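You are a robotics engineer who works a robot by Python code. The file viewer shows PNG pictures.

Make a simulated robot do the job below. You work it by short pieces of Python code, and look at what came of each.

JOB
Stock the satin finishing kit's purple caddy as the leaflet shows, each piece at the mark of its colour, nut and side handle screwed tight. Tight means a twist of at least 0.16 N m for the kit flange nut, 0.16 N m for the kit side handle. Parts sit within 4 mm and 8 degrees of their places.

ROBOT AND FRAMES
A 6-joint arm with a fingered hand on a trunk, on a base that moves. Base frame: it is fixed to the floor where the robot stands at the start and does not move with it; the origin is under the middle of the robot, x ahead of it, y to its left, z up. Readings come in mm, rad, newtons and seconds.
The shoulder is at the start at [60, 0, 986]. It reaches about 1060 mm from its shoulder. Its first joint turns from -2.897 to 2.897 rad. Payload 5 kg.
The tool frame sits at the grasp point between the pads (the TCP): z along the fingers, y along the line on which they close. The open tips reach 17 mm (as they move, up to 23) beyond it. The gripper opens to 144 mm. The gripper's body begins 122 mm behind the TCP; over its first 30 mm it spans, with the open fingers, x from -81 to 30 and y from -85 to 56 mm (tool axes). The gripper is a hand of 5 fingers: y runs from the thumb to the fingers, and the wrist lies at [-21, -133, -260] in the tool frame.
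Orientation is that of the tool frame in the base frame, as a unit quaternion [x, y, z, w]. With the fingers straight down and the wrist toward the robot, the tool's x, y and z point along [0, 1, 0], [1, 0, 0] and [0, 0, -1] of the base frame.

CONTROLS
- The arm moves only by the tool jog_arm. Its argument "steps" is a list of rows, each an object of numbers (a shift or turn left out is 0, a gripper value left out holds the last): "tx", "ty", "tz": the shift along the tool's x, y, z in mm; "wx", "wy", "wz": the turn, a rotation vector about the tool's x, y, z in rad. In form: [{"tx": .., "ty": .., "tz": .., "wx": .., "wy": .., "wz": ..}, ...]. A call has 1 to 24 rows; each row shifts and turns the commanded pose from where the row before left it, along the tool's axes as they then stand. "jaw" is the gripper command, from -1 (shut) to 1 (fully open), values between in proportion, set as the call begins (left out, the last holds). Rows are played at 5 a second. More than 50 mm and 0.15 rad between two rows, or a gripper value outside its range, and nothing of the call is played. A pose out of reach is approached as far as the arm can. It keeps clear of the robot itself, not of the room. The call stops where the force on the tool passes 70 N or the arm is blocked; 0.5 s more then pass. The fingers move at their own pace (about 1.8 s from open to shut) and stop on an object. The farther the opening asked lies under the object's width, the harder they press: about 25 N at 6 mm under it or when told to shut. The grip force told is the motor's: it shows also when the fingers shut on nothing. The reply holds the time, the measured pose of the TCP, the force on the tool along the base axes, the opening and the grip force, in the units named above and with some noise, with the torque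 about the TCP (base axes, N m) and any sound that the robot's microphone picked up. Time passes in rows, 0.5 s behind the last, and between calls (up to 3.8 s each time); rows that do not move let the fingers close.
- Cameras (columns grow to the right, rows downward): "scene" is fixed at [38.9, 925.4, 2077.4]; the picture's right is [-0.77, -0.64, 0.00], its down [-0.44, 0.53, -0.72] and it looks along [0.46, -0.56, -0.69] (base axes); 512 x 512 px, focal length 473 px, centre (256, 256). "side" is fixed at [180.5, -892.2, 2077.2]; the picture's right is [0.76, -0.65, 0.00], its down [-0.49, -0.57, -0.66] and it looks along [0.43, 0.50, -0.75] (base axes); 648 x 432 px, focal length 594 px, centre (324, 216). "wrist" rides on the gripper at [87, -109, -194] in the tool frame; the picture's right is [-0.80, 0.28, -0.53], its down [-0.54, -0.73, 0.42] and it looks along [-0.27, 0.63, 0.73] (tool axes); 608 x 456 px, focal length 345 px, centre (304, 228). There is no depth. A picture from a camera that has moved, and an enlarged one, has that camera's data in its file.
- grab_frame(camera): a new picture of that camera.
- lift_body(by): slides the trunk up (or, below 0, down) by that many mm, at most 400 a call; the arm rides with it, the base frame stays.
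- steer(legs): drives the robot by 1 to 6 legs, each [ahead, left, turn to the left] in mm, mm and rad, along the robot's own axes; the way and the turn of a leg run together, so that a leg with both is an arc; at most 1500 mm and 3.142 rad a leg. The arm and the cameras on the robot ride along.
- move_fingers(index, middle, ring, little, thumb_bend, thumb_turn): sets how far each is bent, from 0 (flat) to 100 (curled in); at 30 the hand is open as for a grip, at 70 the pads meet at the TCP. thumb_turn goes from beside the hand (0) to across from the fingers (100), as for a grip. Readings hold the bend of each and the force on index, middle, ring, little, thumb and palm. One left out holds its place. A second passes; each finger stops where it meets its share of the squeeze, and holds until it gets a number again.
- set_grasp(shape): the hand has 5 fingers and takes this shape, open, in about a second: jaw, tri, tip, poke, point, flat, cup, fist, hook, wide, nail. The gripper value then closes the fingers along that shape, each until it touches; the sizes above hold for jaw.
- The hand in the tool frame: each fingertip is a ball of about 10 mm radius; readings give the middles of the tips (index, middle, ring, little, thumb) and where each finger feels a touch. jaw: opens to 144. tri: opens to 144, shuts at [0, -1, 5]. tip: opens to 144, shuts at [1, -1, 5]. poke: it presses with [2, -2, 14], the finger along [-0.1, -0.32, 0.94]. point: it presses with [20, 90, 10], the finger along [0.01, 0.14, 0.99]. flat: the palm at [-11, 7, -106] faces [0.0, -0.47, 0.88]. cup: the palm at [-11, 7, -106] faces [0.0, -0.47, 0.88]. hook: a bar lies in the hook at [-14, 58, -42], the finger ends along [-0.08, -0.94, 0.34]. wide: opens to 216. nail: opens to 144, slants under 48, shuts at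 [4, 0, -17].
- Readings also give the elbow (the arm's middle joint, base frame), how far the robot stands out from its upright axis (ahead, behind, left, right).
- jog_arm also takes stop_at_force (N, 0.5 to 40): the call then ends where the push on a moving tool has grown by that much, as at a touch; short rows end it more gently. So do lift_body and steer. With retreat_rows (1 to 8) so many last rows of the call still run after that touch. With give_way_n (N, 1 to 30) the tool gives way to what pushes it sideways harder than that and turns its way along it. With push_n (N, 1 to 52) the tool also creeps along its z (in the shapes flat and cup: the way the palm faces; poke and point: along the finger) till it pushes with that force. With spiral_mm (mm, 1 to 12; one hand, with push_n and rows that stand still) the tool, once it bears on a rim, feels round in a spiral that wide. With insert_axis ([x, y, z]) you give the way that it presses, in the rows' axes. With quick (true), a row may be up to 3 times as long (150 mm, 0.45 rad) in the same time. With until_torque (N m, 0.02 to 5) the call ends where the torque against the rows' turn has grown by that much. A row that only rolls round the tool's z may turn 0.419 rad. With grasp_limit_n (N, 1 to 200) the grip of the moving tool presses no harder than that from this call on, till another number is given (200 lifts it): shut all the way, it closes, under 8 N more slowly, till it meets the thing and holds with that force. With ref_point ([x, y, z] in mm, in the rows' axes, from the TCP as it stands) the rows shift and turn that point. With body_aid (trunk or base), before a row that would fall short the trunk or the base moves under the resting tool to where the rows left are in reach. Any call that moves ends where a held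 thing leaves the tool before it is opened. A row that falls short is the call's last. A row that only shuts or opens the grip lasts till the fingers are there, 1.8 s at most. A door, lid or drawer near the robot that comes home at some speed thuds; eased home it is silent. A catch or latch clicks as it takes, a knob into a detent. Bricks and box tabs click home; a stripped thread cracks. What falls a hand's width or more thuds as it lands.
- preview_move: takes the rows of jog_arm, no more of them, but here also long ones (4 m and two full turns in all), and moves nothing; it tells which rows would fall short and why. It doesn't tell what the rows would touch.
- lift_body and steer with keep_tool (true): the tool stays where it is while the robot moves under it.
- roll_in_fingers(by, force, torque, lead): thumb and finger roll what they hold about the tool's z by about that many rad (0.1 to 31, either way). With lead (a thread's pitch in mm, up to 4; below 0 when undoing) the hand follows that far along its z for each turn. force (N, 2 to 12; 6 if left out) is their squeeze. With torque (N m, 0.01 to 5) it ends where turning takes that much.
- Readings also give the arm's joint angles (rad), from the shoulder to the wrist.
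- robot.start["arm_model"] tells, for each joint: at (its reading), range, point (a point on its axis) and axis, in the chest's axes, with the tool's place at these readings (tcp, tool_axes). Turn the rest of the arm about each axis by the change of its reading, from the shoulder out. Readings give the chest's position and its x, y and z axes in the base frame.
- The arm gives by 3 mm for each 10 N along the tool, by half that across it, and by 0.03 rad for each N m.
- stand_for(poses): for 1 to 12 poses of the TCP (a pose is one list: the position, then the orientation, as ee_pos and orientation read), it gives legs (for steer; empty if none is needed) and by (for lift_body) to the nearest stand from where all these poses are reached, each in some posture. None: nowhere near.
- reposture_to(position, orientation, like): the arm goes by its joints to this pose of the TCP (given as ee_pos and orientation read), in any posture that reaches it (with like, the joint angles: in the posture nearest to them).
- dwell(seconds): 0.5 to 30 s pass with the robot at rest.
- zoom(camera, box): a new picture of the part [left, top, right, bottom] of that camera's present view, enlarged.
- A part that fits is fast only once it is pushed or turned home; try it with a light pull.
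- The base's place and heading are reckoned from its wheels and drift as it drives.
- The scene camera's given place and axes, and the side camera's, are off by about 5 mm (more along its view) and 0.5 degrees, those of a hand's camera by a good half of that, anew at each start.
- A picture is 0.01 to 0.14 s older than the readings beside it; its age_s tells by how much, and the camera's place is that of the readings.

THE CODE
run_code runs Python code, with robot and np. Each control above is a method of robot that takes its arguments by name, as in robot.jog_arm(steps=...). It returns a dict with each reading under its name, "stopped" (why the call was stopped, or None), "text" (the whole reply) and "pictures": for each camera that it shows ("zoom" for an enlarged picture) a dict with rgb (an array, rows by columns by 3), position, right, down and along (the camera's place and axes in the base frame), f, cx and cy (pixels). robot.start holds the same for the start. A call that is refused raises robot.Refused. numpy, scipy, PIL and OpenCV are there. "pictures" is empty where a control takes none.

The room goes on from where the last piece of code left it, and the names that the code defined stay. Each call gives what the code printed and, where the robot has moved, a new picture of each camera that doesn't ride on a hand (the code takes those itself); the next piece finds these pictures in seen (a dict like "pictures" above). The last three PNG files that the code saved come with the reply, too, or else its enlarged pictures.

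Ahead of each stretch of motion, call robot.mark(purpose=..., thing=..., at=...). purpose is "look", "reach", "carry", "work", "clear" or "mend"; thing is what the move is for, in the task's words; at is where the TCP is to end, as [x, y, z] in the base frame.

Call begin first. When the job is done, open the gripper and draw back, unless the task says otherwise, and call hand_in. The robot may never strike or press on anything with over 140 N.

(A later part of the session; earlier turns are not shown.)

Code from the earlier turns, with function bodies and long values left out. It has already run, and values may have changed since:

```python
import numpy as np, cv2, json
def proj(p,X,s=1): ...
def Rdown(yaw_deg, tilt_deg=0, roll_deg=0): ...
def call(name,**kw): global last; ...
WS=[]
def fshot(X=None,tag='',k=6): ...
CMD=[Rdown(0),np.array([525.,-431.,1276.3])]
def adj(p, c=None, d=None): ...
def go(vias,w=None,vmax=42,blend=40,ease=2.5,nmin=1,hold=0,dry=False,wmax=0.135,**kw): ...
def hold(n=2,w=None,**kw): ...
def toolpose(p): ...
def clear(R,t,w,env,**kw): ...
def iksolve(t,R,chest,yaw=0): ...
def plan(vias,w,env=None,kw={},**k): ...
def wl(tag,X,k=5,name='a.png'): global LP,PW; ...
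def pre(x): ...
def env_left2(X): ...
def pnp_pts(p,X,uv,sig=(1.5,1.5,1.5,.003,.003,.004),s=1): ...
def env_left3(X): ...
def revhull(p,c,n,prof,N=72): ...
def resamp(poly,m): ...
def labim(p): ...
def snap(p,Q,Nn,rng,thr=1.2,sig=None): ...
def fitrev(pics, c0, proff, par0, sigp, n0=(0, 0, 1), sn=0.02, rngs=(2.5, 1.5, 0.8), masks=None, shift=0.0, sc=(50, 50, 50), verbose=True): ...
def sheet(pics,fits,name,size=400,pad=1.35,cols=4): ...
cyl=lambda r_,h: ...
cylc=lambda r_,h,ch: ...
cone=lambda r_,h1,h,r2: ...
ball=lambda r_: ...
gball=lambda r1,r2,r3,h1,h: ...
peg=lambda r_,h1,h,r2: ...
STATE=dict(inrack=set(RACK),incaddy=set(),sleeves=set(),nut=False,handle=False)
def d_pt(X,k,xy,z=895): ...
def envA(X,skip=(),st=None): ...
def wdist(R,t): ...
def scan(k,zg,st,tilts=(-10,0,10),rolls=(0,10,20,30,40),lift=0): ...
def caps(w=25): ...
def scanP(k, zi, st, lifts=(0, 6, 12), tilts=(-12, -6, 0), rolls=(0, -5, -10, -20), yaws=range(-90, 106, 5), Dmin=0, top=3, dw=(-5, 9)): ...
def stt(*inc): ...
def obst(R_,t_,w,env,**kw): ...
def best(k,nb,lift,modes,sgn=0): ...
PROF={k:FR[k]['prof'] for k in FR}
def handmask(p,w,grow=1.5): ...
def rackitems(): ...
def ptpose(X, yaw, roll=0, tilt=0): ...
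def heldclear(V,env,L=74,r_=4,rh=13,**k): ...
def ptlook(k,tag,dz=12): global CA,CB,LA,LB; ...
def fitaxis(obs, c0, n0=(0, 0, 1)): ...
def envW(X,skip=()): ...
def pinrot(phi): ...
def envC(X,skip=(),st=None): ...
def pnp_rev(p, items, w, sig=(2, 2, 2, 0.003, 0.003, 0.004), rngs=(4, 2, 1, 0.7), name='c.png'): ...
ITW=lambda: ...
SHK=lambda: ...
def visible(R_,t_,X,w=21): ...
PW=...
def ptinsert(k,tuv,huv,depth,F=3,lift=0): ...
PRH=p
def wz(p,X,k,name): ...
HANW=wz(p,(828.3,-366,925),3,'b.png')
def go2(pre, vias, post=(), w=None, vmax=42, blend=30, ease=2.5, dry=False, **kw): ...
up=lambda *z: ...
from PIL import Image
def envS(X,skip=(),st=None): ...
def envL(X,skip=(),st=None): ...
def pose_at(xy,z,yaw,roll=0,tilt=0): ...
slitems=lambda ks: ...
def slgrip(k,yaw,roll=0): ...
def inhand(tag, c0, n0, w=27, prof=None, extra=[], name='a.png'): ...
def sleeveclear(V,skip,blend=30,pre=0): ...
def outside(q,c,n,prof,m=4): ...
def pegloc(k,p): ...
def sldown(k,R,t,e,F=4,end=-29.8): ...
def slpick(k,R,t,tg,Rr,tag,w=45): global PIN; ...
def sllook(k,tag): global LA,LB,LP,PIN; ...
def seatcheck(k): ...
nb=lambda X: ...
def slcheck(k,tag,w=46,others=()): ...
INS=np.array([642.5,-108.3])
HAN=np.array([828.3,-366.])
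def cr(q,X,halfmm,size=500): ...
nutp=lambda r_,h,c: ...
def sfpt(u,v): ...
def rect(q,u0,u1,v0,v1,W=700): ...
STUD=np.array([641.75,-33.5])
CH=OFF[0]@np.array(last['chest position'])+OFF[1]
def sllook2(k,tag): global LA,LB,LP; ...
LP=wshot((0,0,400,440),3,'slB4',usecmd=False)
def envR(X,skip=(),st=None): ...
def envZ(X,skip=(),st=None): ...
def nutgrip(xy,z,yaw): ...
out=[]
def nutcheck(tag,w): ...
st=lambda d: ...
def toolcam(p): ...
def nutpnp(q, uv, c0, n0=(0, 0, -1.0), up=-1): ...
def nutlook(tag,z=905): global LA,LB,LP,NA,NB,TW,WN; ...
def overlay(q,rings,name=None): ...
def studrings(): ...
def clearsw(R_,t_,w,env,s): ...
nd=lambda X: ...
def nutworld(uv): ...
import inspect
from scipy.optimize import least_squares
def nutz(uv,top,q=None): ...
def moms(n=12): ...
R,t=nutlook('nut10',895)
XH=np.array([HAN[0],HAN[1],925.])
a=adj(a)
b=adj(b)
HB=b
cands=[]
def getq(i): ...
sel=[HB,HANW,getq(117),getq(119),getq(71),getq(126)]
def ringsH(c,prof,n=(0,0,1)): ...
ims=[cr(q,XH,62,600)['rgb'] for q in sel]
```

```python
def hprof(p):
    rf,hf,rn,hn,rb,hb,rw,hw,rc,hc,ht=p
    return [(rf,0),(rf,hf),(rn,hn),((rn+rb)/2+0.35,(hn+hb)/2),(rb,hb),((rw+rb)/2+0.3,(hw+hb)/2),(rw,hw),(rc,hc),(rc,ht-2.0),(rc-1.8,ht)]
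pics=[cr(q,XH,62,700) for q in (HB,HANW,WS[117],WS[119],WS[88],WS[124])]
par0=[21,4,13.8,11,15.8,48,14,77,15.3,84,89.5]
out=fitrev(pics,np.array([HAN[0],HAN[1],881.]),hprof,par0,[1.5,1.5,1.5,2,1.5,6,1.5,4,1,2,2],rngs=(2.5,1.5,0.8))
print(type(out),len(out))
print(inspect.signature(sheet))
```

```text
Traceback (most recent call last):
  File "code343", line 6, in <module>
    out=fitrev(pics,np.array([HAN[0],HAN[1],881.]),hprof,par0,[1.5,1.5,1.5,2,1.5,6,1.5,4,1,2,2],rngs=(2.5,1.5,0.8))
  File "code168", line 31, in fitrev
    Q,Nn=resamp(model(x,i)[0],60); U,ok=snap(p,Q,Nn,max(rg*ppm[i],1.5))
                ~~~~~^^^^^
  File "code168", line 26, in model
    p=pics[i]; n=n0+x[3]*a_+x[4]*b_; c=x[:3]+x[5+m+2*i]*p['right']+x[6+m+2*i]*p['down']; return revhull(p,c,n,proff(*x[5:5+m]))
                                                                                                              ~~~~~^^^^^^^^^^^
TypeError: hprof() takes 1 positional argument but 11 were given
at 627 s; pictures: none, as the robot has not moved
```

```python
def silh(q,c,n,prof,step=3.0,skip=None):
    # outline points (3D) and outward 3D directions of a body of revolution
    n=n/np.linalg.norm(n); P=[];D=[]
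    for (r0,h0),(r1,h1) in zip(prof[:-1],prof[1:]):
        L=np.hypot(r1-r0,h1-h0); m=max(1,int(round(L/step))) if skip is None else skip[len(D)*0]
        for s in (np.arange(m)+0.5)/m:
            r_=r0+s*(r1-r0);h=h0+s*(h1-h0); P.append((r_,h,(h1-h0)/L,-(r1-r0)/L))
    return P
def outline(q,c,n,prof,ms):
    n=n/np.linalg.norm(n); X=[];N=[]
    for (r0,h0),(r1,h1),m in zip(prof[:-1],prof[1:],ms):
        L=np.hypot(r1-r0,h1-h0); nr,nh=(h1-h0)/L,-(r1-r0)/L
        for s in (np.arange(m)+0.5)/max(m,1):
            r_=r0+s*(r1-r0);h=h0+s*(h1-h0); C=c+n*h; v=q['position']-C
            va=v@n; vp=v-va*n; d=np.linalg.norm(vp); e1=vp/d; e2=np.cross(n,e1)
            cs=np.clip((r_*nr-nh*va)/(nr*d),-0.98,0.98); sn=np.sqrt(1-cs*cs)
            for sg in(1,-1):
                e=e1*cs+sg*e2*sn; X.append(C+r_*e); N.append(nr*e+nh*n)
    for (r_,h),a0 in ((prof[0],0),(prof[-2],180),):
        C=c+n*h; v=q['position']-C; vp=v-(v@n)*n; e1=vp/np.linalg.norm(vp); e2=np.cross(n,e1)
        for a in np.radians(a0+np.linspace(-75,75,13)):
            e=e1*np.cos(a)+e2*np.sin(a); X.append(C+r_*e); N.append(e)
    X=np.array(X);N=np.array(N)
    U=np.array([proj(q,x) for x in X]); V=np.array([proj(q,x+0.2*k) for x,k in zip(X,N)])-U
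    return U,V/np.linalg.norm(V,axis=1)[:,None]
MS=[1,0,4,4,4,4,2,1,0]
def hprof(p):
    rf,hf,rn,hn,rb,hb,rw,hw,rc,hc,ht=p
    return [(rf,0),(rf,hf),(rn,hn),((rn+rb)/2+0.35,(hn+hb)/2),(rb,hb),((rw+rb)/2+0.3,(hw+hb)/2),(rw,hw),(rc,hc),(rc,ht-1.5),(rc-1.8,ht)]
def fithan(pics,c0,n0,par0,sigp,sn=0.03,sc=(3,3,1),sh=0.5,rngs=(2.5,1.5,0.8),masks=None):
    m=len(par0); k=len(pics); x=np.r_[c0,0,0,par0,np.zeros(2*k)]; x0=x.copy()
    n0=np.array(n0,float); a_=np.cross(n0,[0,1,0]); a_/=np.linalg.norm(a_); b_=np.cross(n0,a_)
    sg=np.r_[sc,sn,sn,sigp,np.ones(2*k)*sh]
    ppm=[p['f']/np.linalg.norm(p['position']-c0-45*n0) for p in pics]
    def model(x,i):
        p=pics[i]; return outline(p,x[:3]+x[5+m+2*i]*p['right']+x[6+m+2*i]*p['down'],n0+x[3]*a_+x[4]*b_,hprof(x[5:5+m]),MS)
    for rg in rngs:
        obs=[]
        for i,p in enumerate(pics):
            Q,Nn=model(x,i); U,ok=snap(p,Q,Nn,max(rg*ppm[i],1.5)); ok=np.array(ok,bool)
            if masks and masks[i] is not None: ok&=masks[i](Q)
            obs.append((U,Nn,ok))
        def res(x):
            o=[(((model(x,i)[0]-U)*Nn).sum(1)/ppm[i]/0.25)[ok] for i,(U,Nn,ok) in enumerate(obs)]
            return np.r_[np.concatenate(o),(x-x0)/sg]
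        s=least_squares(res,x,loss='soft_l1'); x=s.x
    n=n0+x[3]*a_+x[4]*b_; n/=np.linalg.norm(n)
    print('foot',np.round(x[:3],2),'axis',np.round(n,4),'par',np.round(x[5:5+m],1),'shifts',np.round(x[5+m:],1),'rms',round(float(np.sqrt(np.mean(s.fun**2))),2))
    ims=[]
    for i,p in enumerate(pics):
        im=p['rgb'].copy()
        for u,ok in zip(model(x,i)[0],obs[i][2]): cv2.circle(im,(int(u[0]*8),int(u[1]*8)),12,(0,255,0) if ok else (255,0,0),-1,cv2.LINE_AA,3)
        ims.append(im)
    return x[:3],n,x[5:5+m],ims
import cv2
pics=[cr(q,XH,62,600) for q in (HB,HANW,WS[117],WS[119],WS[88],WS[124])]
c,n,HPAR,ims=fithan(pics,np.array([HAN[0],HAN[1],881.]),(0,0,1),[21,4,13.8,11,15.8,48,14,77,15.3,84,89.5],[1.5,1.5,1.5,2,1.5,6,1.5,4,1,2,2])
Image.fromarray(np.vstack([np.hstack(ims[:3]),np.hstack(ims[3:])])).save('a.png')
```

```text
foot [ 828.66 -366.19  880.33] axis [-0.  0.  1.] par [20.7  4.2 13.2 11.7 15.2 48.1 14.2 77.9 15.5 82.6 87.7] shifts [-0.2 -1.3 -0.7 -0.2 -1.  -0.4  0.  -0.1 -0.7 -0.2  1.3  0.2] rms 0.77
at 627 s; pictures: a.png
```

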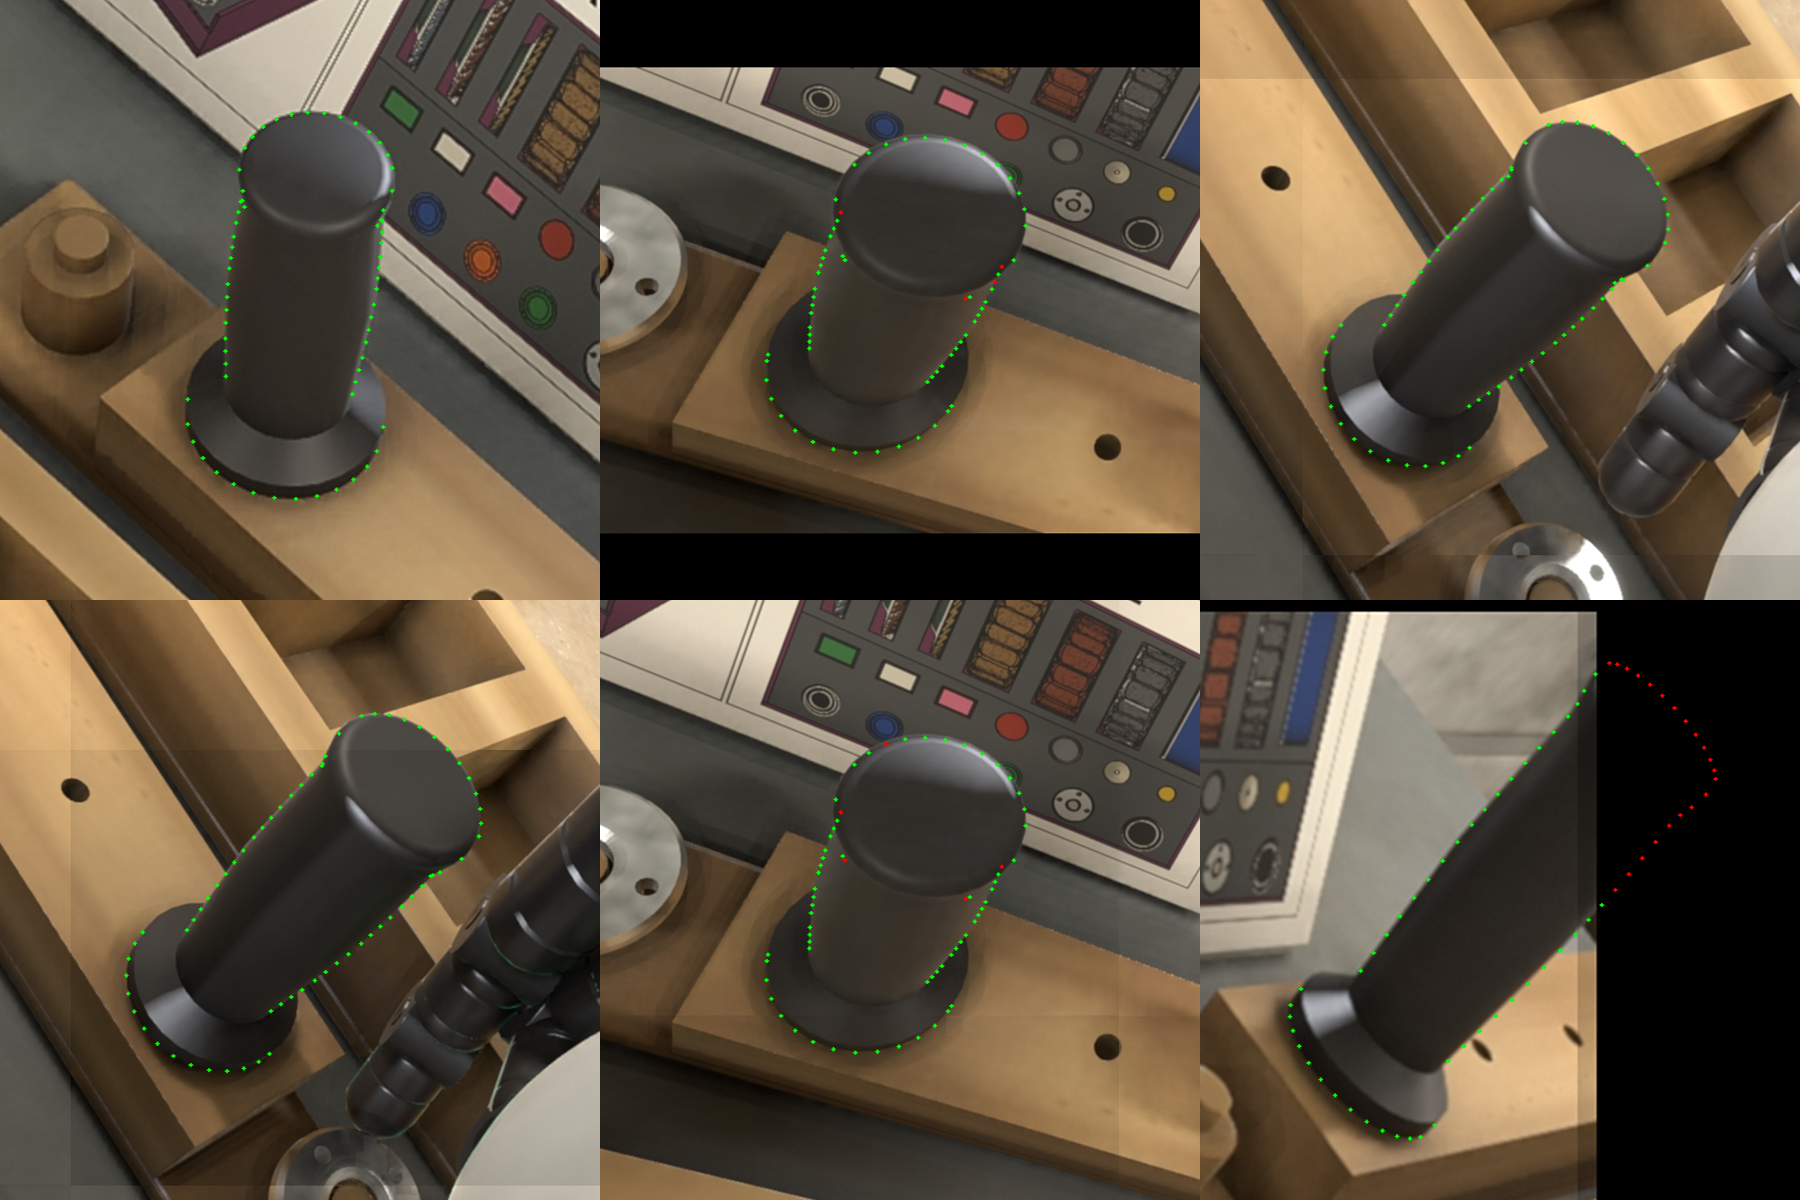

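```python
HC=np.array([828.66,-366.19,880.5])
CMD[0],CMD[1]=R.copy(),t.copy()
Rh=Rdown(-78); th=np.array([HC[0],HC[1],987.])-Rh@np.array([0,-1.2,0])
V=[(t+[1,-1,30],R),(t+[4,-25,75],Rdown(-120)),(np.array([735,-240,1025.]),Rdown(-98)),(th+[-8,14,28],Rdown(-80)),(th,Rh)]
print(clear(R,t,46,envZ))
print(plan(V,48,envZ,blend=40))
print(len(go(V,dry=True,blend=40)[0]))
for yaw in (-70,-78,-100,-130,-160,-190):
    for X in (np.r_[HC[:2],958],np.r_[INS[:2],962]):
        try: print(yaw,np.round(X),iksolve(X,Rdown(yaw),CH), np.round(clear(Rdown(yaw),X,46,envZ,skip=('handle',))[0],1),clear(Rdown(yaw),X,46,envZ,skip=('handle',))[1])
        except Exception as e: print(e)
```

```text
Traceback (most recent call last):
  File "code345", line 5, in <module>
    print(clear(R,t,46,envZ))
          ~~~~~^^^^^^^^^^^^^
  File "code89", line 13, in clear
    P_,R_,ID=HC[w] if w in HC else HC.setdefault(w,caps(w)); X=P_@R.T+t; d=env(X,**kw)
                                   ^^^^^^^^^^^^^
AttributeError: 'numpy.ndarray' object has no attribute 'setdefault'
at 627 s; pictures: none, as the robot has not moved
```

```python
HANC=np.array([828.66,-366.19,880.5]); HC={}
Rh=Rdown(-78); th=np.array([HANC[0],HANC[1],987.])-Rh@np.array([0,-1.2,0])
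V=[(t+[1,-1,30],R),(t+[4,-25,75],Rdown(-120)),(np.array([735,-240,1025.]),Rdown(-98)),(th+[-8,14,28],Rdown(-80)),(th,Rh)]
print(clear(R,t,46,envZ))
print(plan(V,48,envZ,blend=40))
print(len(go(V,dry=True,blend=40)[0]))
for yaw in (-70,-78,-100,-130,-160,-190):
    for X in (np.r_[HANC[:2],958],np.r_[INS[:2],962]):
        try: print(yaw,np.round(X),iksolve(X,Rdown(yaw),CH), clear(Rdown(yaw),X,46,envZ,skip=('handle',)))
        except Exception as e: print(e)
```

```text
(np.float64(1.9660572944236492), 'low', 3)
clear [2, 5, 19, 36, 38, 52, 54, 65, 86, 73, 39, 24, 15, 9] min 2.0 low th0
1.9625007607405678
13 rows; every row is in reach
fingertips at the last pose, as now bent (base frame): [[828.0, -387.0, 983.0], [810.0, -362.0, 1072.0], [786.0, -364.0, 1081.0], [769.0, -366.0, 1087.0], [816.0, -336.0, 984.0]]
13
-70 [ 829. -366.  958.] (array([ 0.26,  0.39,  0.  ,  1.68, -0.99,  0.95,  1.16]), np.float64(7.81594024352448e-10)) (np.float64(56.82727729874163), 'wrack', 3)
-70 [ 642. -108.  962.] (array([-0.32, -0.1 ,  0.  ,  2.28, -1.1 ,  1.27,  1.59]), np.float64(2.986234287016323e-13)) (np.float64(40.88653045735896), 'sideR', 0)
-78 [ 829. -366.  958.] (array([ 0.24,  0.43,  0.  ,  1.62, -1.04,  1.08,  1.24]), np.float64(4.5425183838764665e-13)) (np.float64(59.3306090271855), 'prack', 3)
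-78 [ 642. -108.  962.] (array([-0.32, -0.05,  0.  ,  2.22, -1.1 ,  1.37,  1.65]), np.float64(4.567449743707922e-13)) (np.float64(40.767914965098136), 'sideR', 0)
-100 [ 829. -366.  958.] (array([ 0.21,  0.56,  0.  ,  1.42, -1.11,  1.45,  1.38]), np.float64(3.5404749640079414e-13)) (np.float64(59.37213857675547), 'prack', 3)
-100 [ 642. -108.  962.] (array([-0.31,  0.09,  0.  ,  2.07, -1.06,  1.62,  1.8 ]), np.float64(1.0622422328266985e-11)) (np.float64(40.12867342188498), 'pt_white', 3)
-130 [ 829. -366.  958.] (array([ 0.22,  0.78,  0.  ,  1.06, -1.22,  1.99,  1.46]), np.float64(4.1076765524484387e-13)) (np.float64(53.06232777713874), 'wrack', 0)
-130 [ 642. -108.  962.] (array([-0.23,  0.24,  0.  ,  1.88, -0.98,  1.9 ,  1.99]), np.float64(5.500755317819996e-13)) (np.float64(29.340447916106704), 'pt_white', 3)
-160 [ 829. -366.  958.] (array([ 0.27,  1.08,  0.  ,  0.55, -1.6 ,  2.76,  1.24]), np.float64(6.019410633025043e-13)) (np.float64(48.6963144210699), 'wrack', 0)
-160 [ 642. -108.  962.] (array([-0.12,  0.34,  0.  ,  1.74, -0.85,  2.09,  2.22]), np.float64(1.154699553404511e-11)) (np.float64(20.18263479939252), 'pt_yel', 3)
-190 [ 829. -366.  958.] (array([ 0.14,  0.57,  0.  ,  1.55, -0.72,  1.45, -3.  ]), np.float64(238.0600678886564)) (np.float64(48.2669400232874), 'wrack', 0)
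-190 [ 642. -108.  962.] (array([-0.2 ,  0.23,  0.  ,  1.94, -0.47,  1.66, -3.  ]), np.float64(138.8263668238846)) (np.float64(18.371537786858052), 'pt_yel', 3)
at 627 s; pictures: scene, side
```

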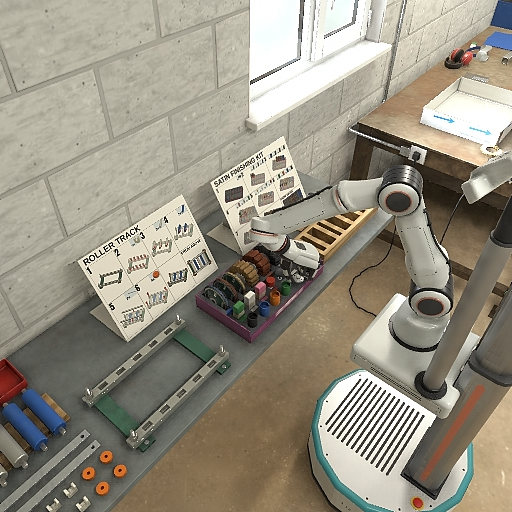

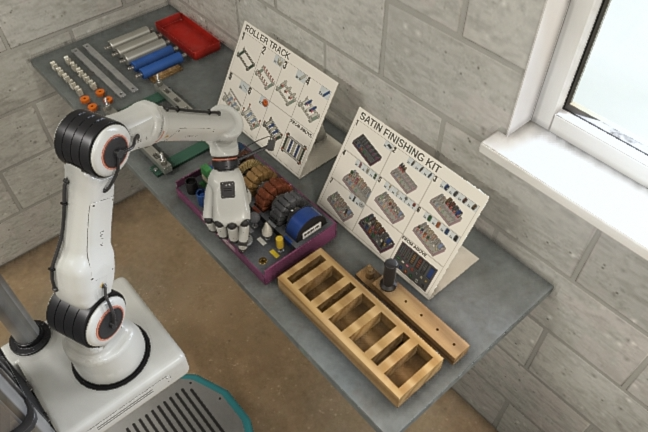

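```python
robot.mark(purpose='clear',thing='kit flange nut',at=[640,-34,935])
r=hold(2,w=48,grasp_limit_n=12)
print(r['finger forces'],r.get('touch'))
if max(r['finger forces'])<1.0:
    robot.mark(purpose='reach',thing='kit side handle',at=[829,-367,958])
    r=go(V,w=48,blend=40,grasp_limit_n=12)
    wl('han0',np.r_[HANC[:2],935],k=3,name='a.png')
    R,t=toolpose(LP); print(np.round(t,2))
    a,b=fshot(XH,k=6); a=adj(a); b=adj(b)
    Image.fromarray(np.hstack([cr(q,XH+[0,0,20],75,700)['rgb'] for q in (a,b)])).save('b.png')
```

```text
t 629.7 | ee_pos [628.4, -23.2, 900.5] | force [0.6, -1.3, -0.4] | moment [0.01, 0.01, 0.0] | grip_width 45.9 | finger_force 0.0 | finger forces [0.7, 0.1, 0.0, 0.1, 0.8, 0.0] | yaw -124.3 tilt 0.6
    mean force: [-0.52, 0.35, 0.6] / touch: [[3.2, 18.8, 4.8], -, -, -, [3.5, -21.1, 2.9]]
[0.7, 0.1, 0.0, 0.1, 0.8, 0.0] [[3.2, 18.8, 4.8], None, None, None, [3.5, -21.1, 2.9]]
t 633.3 | ee_pos [823.2, -360.3, 987.0] | force [-0.3, 0.4, 0.2] | moment [-0.01, 0.03, -0.01] | grip_width 49.2 | finger_force 0.0 | finger forces [0.0, 0.0, 0.1, 0.1, 0.0, 0.1] | yaw -78.4 tilt 0.3
    meas-cmd [-0.67 -1.59 -0.  ] [ 0.03 -0.34 -0.41]
marks {'sf04': 0.1, 'sf05': 0.0, 'sf06': 0.1, 'sf14': 0.0, 'sf15': 0.0, 'sf16': 0.1, 'sf25': 0.0, 'sf26': 0.1, 'sf35': 0.1, 'sf36': 0.0, 'rk_taR': 0.1, 'rk_roL': 0.1, 'rb_blR': 0.1, 'rb_taL': 0.2, 'pr_FL': 0.1, 'sg00': 0.1, 'sg10': 0.1, 'sg20': 0.1, 'sg01': 0.0, 'sg11': 0.0, 'sg21': 0.0, 'sg02': 0.0, 'sg12': 0.1, 'sg22': 0.0} d [-0.39  0.34  0.81] [-0.03  0.06 -0.12]
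true-cmd [-0.91 -1.07  1.5 ] [-0.04 -0.22 -0.47]
[ 828.   -368.43  988.5 ]
at 633 s; pictures: scene, side, a.png, b.png
```

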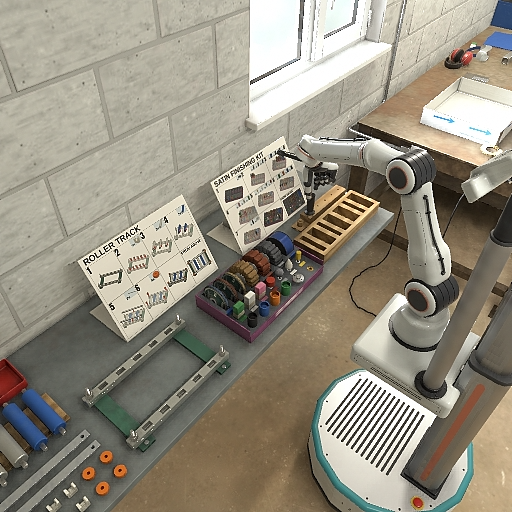

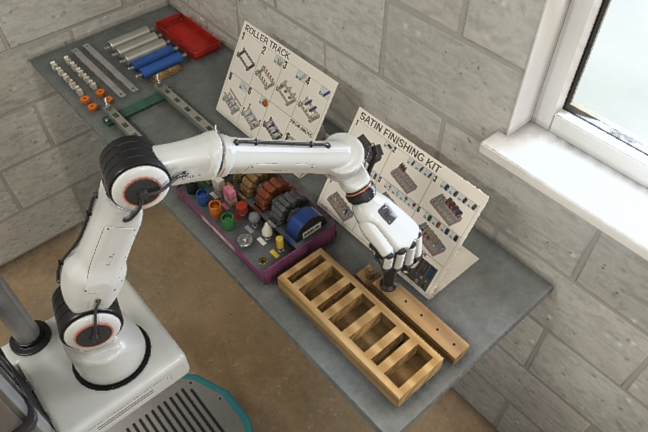

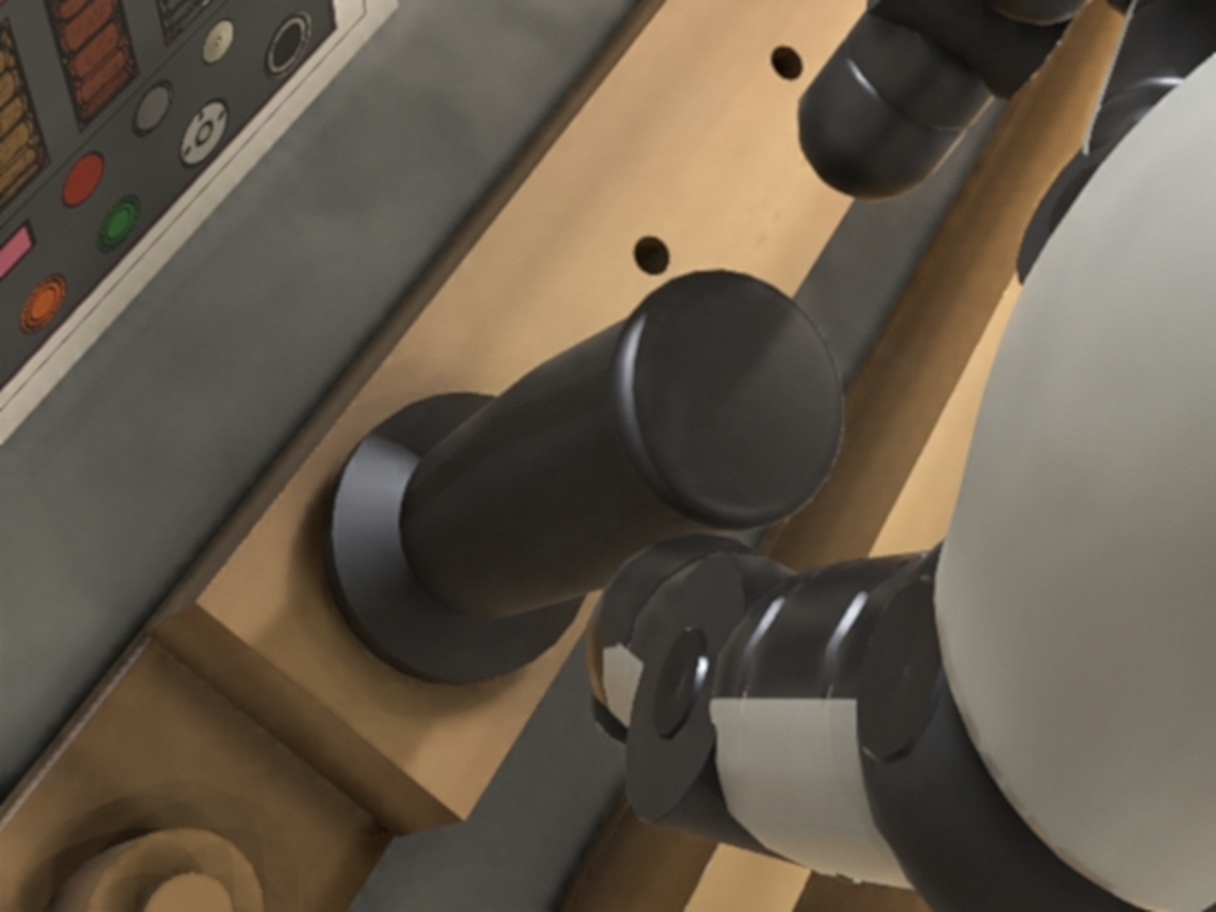

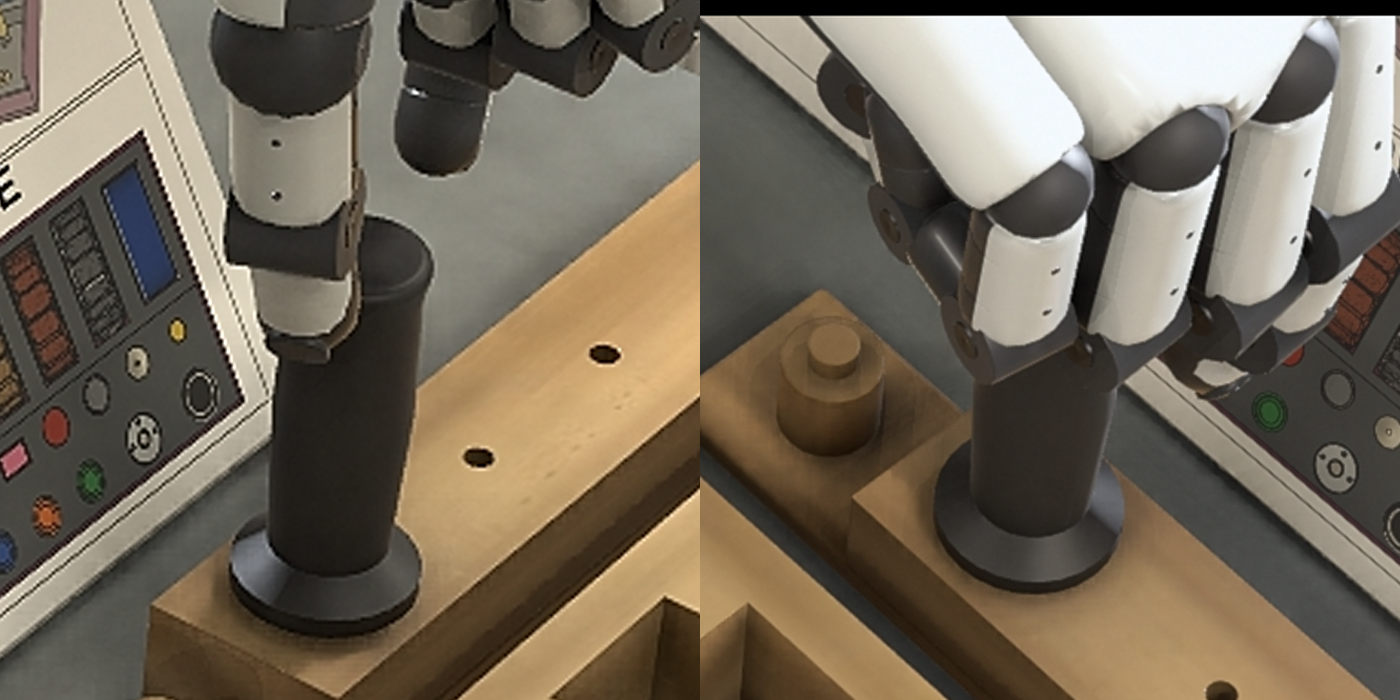

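```python
HA=a
mk=lambda Q: ~((Q[:,0]>290)&(Q[:,1]>255))
c,n,_,ims=fithan([PW],HANC.copy(),(0,0,1),list(HPAR),[0.05]*11,sn=0.003,sc=(2,2,0.4),sh=0.01,masks=[mk])
Image.fromarray(ims[0]).resize((1216,912),Image.LANCZOS).save('a.png')
Xn=np.r_[STUD[:2],895.]
a,b=fshot(Xn,k=6); a=adj(a); b=adj(b); NA=cr(a,Xn,33,750); NB=cr(b,Xn,33,750)
Image.fromarray(np.hstack([NA['rgb'],NB['rgb']])).save('b.png')
Xi=np.r_[INS[:2],881.]
Image.fromarray(np.hstack([cr(a,Xi,20,600)['rgb'],cr(b,Xi,20,600)['rgb']])).save('c.png')
```

```text
foot [ 828.09 -366.07  881.45] axis [-0.   -0.01  1.  ] par [20.7  4.2 13.3 11.7 15.3 48.1 14.2 77.9 15.5 82.6 87.7] shifts [ 0. -0.] rms 0.75
at 633 s; pictures: a.png, b.png, c.png
```

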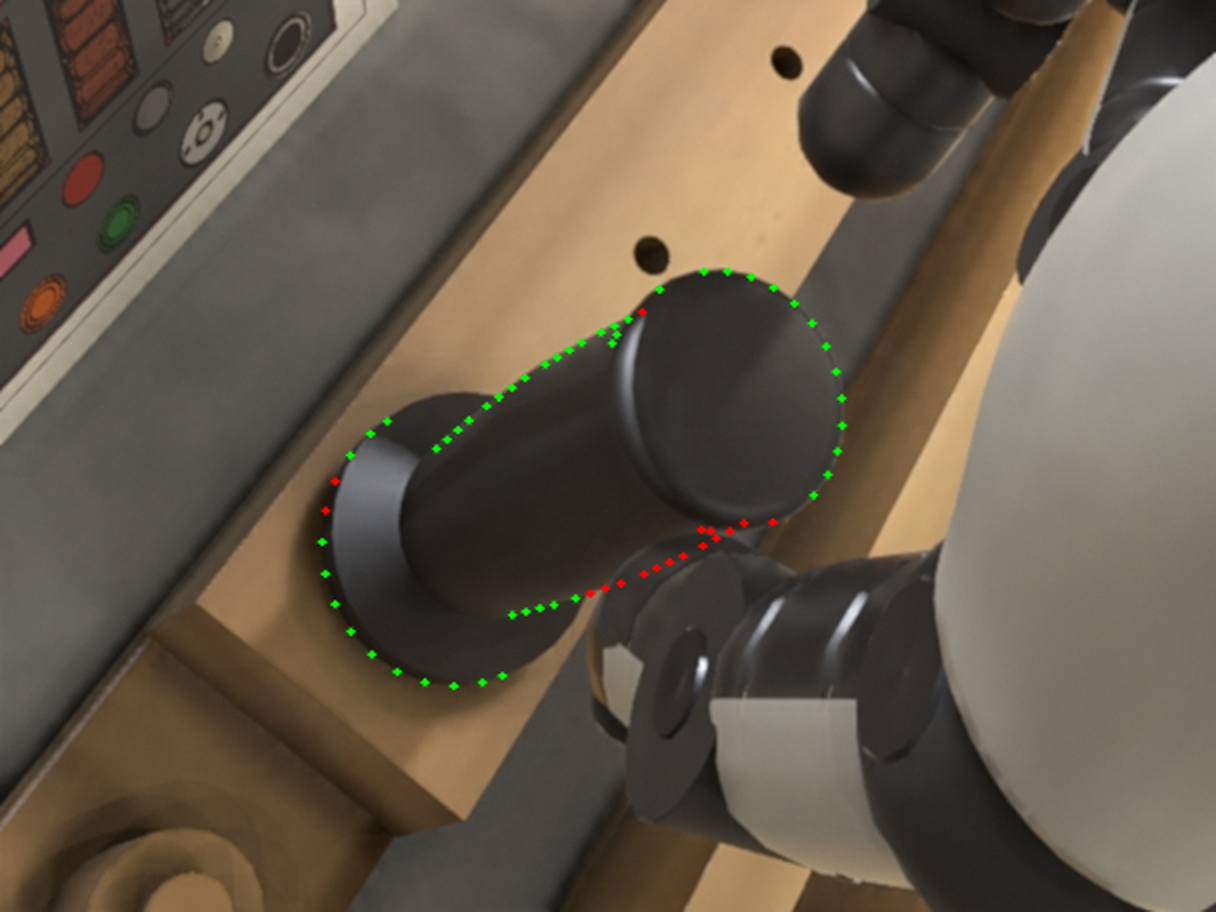

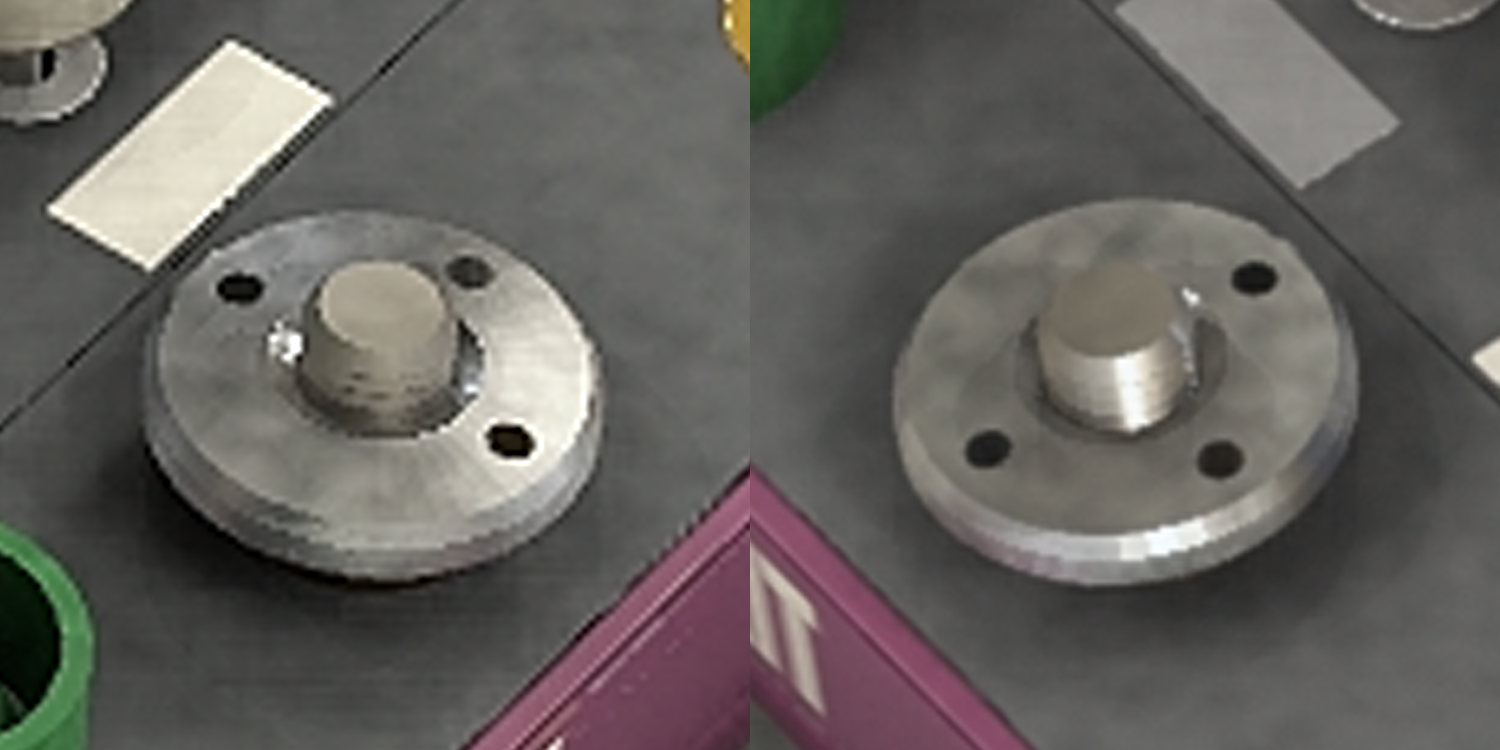

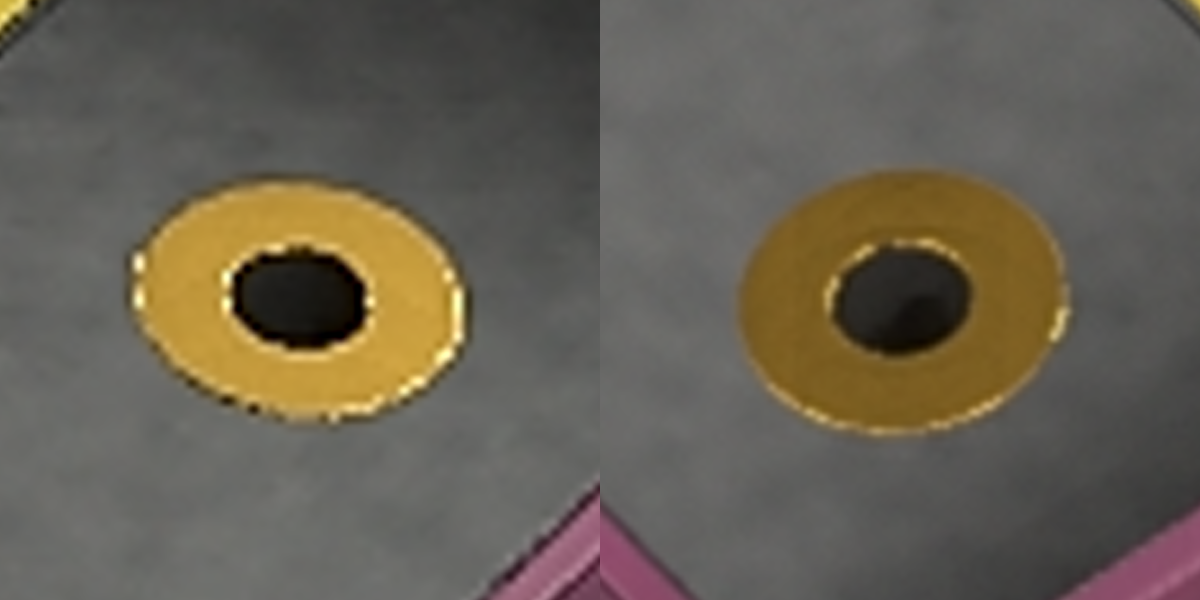

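```python
CMD[0],CMD[1]=R.copy(),t.copy()
HANC=np.array([828.2,-366.3,881.0])
tg=np.array([HANC[0],HANC[1],960.])-Rh@np.array([0.2,-1.2,0])
r=go([(tg+[0,0,12],Rh),(tg,Rh)],w=40,blend=6,vmax=14)
wl('han1',np.r_[HANC[:2],925],k=3,name='a.png')
R,t=toolpose(LP); print(np.round(t,2))
print('axis in tool',np.round(R.T@(np.r_[HANC[:2],953]-t),2), r['fingertips'][0],r['fingertips'][4])
```

```text
t 634.5 | ee_pos [822.0, -361.0, 959.1] | force [0.1, 0.4, -0.1] | moment [-0.02, 0.01, 0.03] | grip_width 38.3 | finger_force 0.0 | finger forces [0.0, 0.0, 0.0, 0.0, 0.0, 0.1] | yaw -77.8 tilt 0.2
    meas-cmd [-1.22 -2.13 -0.9 ] [-0.1  -0.13  0.17]
marks {'sf04': 0.1, 'sf05': 0.1, 'sf06': 0.1, 'sf14': 0.0, 'sf15': 0.0, 'sf16': 0.1, 'sf25': 0.0, 'sf26': 0.1, 'rb_blR': 0.1, 'rb_taL': 0.2, 'pr_FL': 0.2, 'sg00': 0.1, 'sg10': 0.1, 'sg20': 0.1, 'sg01': 0.0, 'sg11': 0.0, 'sg21': 0.0, 'sg02': 0.1, 'sg12': 0.1, 'sg22': 0.1} d [0.02 0.39 0.35] [ 0.05 -0.03 -0.17]
true-cmd [-0.41 -0.5  -0.18] [-0.06 -0.16  0.03]
[ 827.84 -368.02  959.82]
axis in tool [ 0.69 -1.62  6.81] [0.2, 28.6, 5.8] [0.0, -30.1, 4.5]
at 634 s; pictures: scene, side, a.png
```

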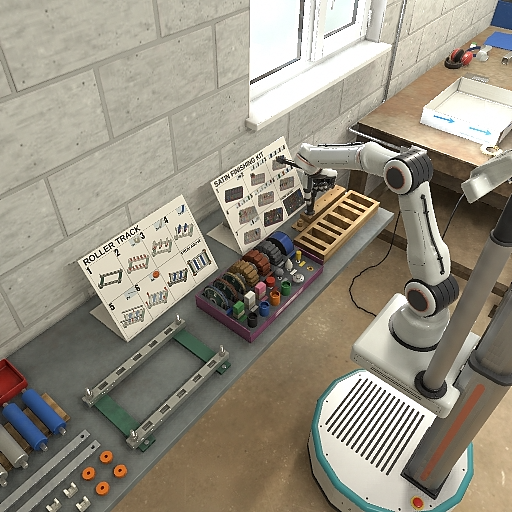

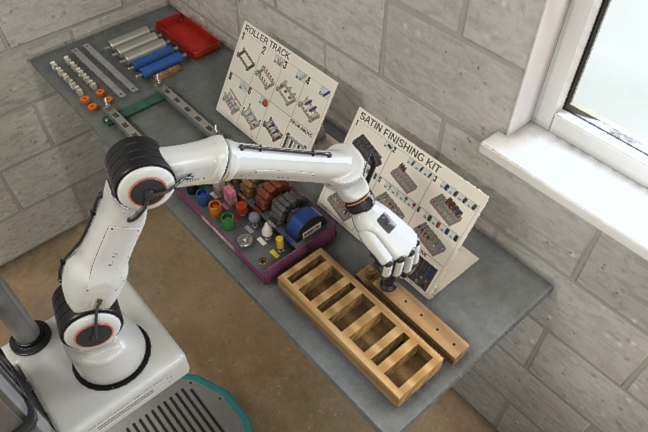

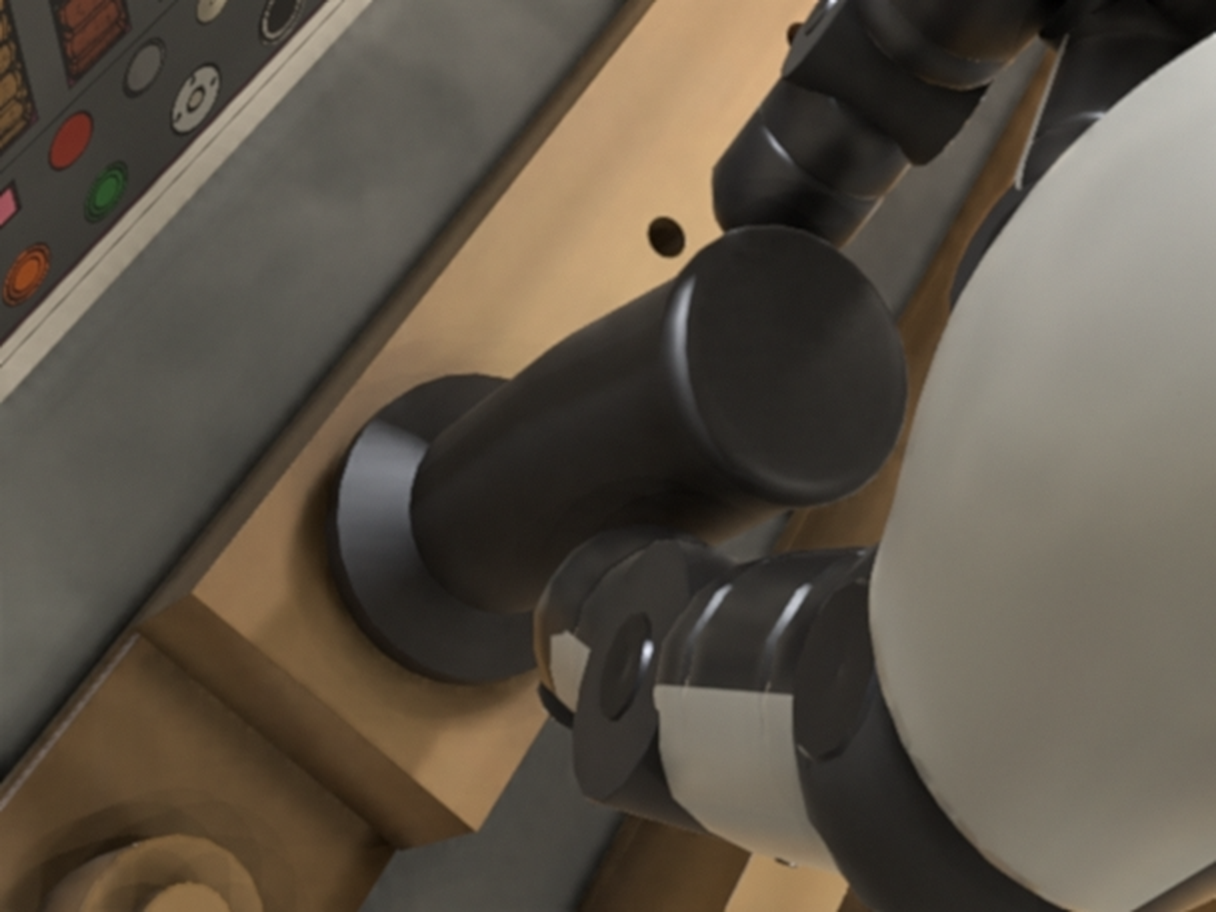

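```python
r=call('jog_arm',steps=[{},{}],jaw=-1,grasp_limit_n=12)
print(r['finger forces'],r.get('touch'),r['fingertips'][0],r['fingertips'][4])
wl('han2',np.r_[HANC[:2],925],k=3,name='a.png')
R,t=toolpose(LP); print(np.round(t,2))
mk=lambda Q: ~((Q[:,0]>255)&(Q[:,1]>245))&~((Q[:,0]>350)&(Q[:,0]<430)&(Q[:,1]<130))
c,n,_,ims=fithan([PW],HANC.copy(),(0,0,1),list(HPAR),[0.05]*11,sn=0.01,sc=(2,2,0.4),sh=0.01,masks=[mk])
Image.fromarray(ims[0]).resize((1216,912),Image.LANCZOS).save('a.png')
# leaflet step 7 callout
q=WS[117] 
for q in (a,):
    pass
a,b=fshot(np.array([905,-200,920.]),k=6)
Image.fromarray(a['rgb']).resize((1024,1024),Image.LANCZOS).save('b.png')
```

```text
t 636.0 | ee_pos [822.0, -361.1, 958.8] | force [-0.1, 0.0, 0.4] | moment [0.0, 0.0, -0.01] | grip_width 25.8 | finger_force 11.6 | finger forces [10.9, 0.1, 0.0, 0.0, 10.9, 0.0] | yaw -77.8 tilt 0.1
    mean force: [0.07, 0.06, -0.1] / touch: [[1.5, 15.3, 4.2], -, -, -, [-0.3, -14.8, 3.8]]
[10.9, 0.1, 0.0, 0.0, 10.9, 0.0] [[1.5, 15.3, 4.2], None, None, None, [-0.3, -14.8, 3.8]] [1.1, 22.4, 5.3] [-0.1, -23.7, 4.2]
marks {'sf04': 0.1, 'sf05': 0.1, 'sf06': 0.1, 'sf14': 0.0, 'sf15': 0.0, 'sf16': 0.1, 'sf25': 0.1, 'sf26': 0.2, 'rb_blR': 0.1, 'rb_taL': 0.2, 'pr_FL': 0.1, 'sg00': 0.1, 'sg10': 0.1, 'sg20': 0.1, 'sg01': 0.0, 'sg11': 0.0, 'sg21': 0.0, 'sg02': 0.0, 'sg12': 0.1, 'sg22': 0.0} d [-0.02  0.45  0.37] [ 0.01 -0.03 -0.16]
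true-cmd [-0.41 -0.57 -0.4 ] [-0.04 -0.15  0.02]
[ 827.85 -368.09  959.6 ]
foot [ 828.24 -366.49  881.58] axis [ 0.   -0.04  1.  ] par [20.7  4.2 13.2 11.7 15.2 48.1 14.2 77.9 15.5 82.6 87.7] shifts [ 0. -0.] rms 0.99
at 636 s; pictures: scene, side, a.png, b.png
```

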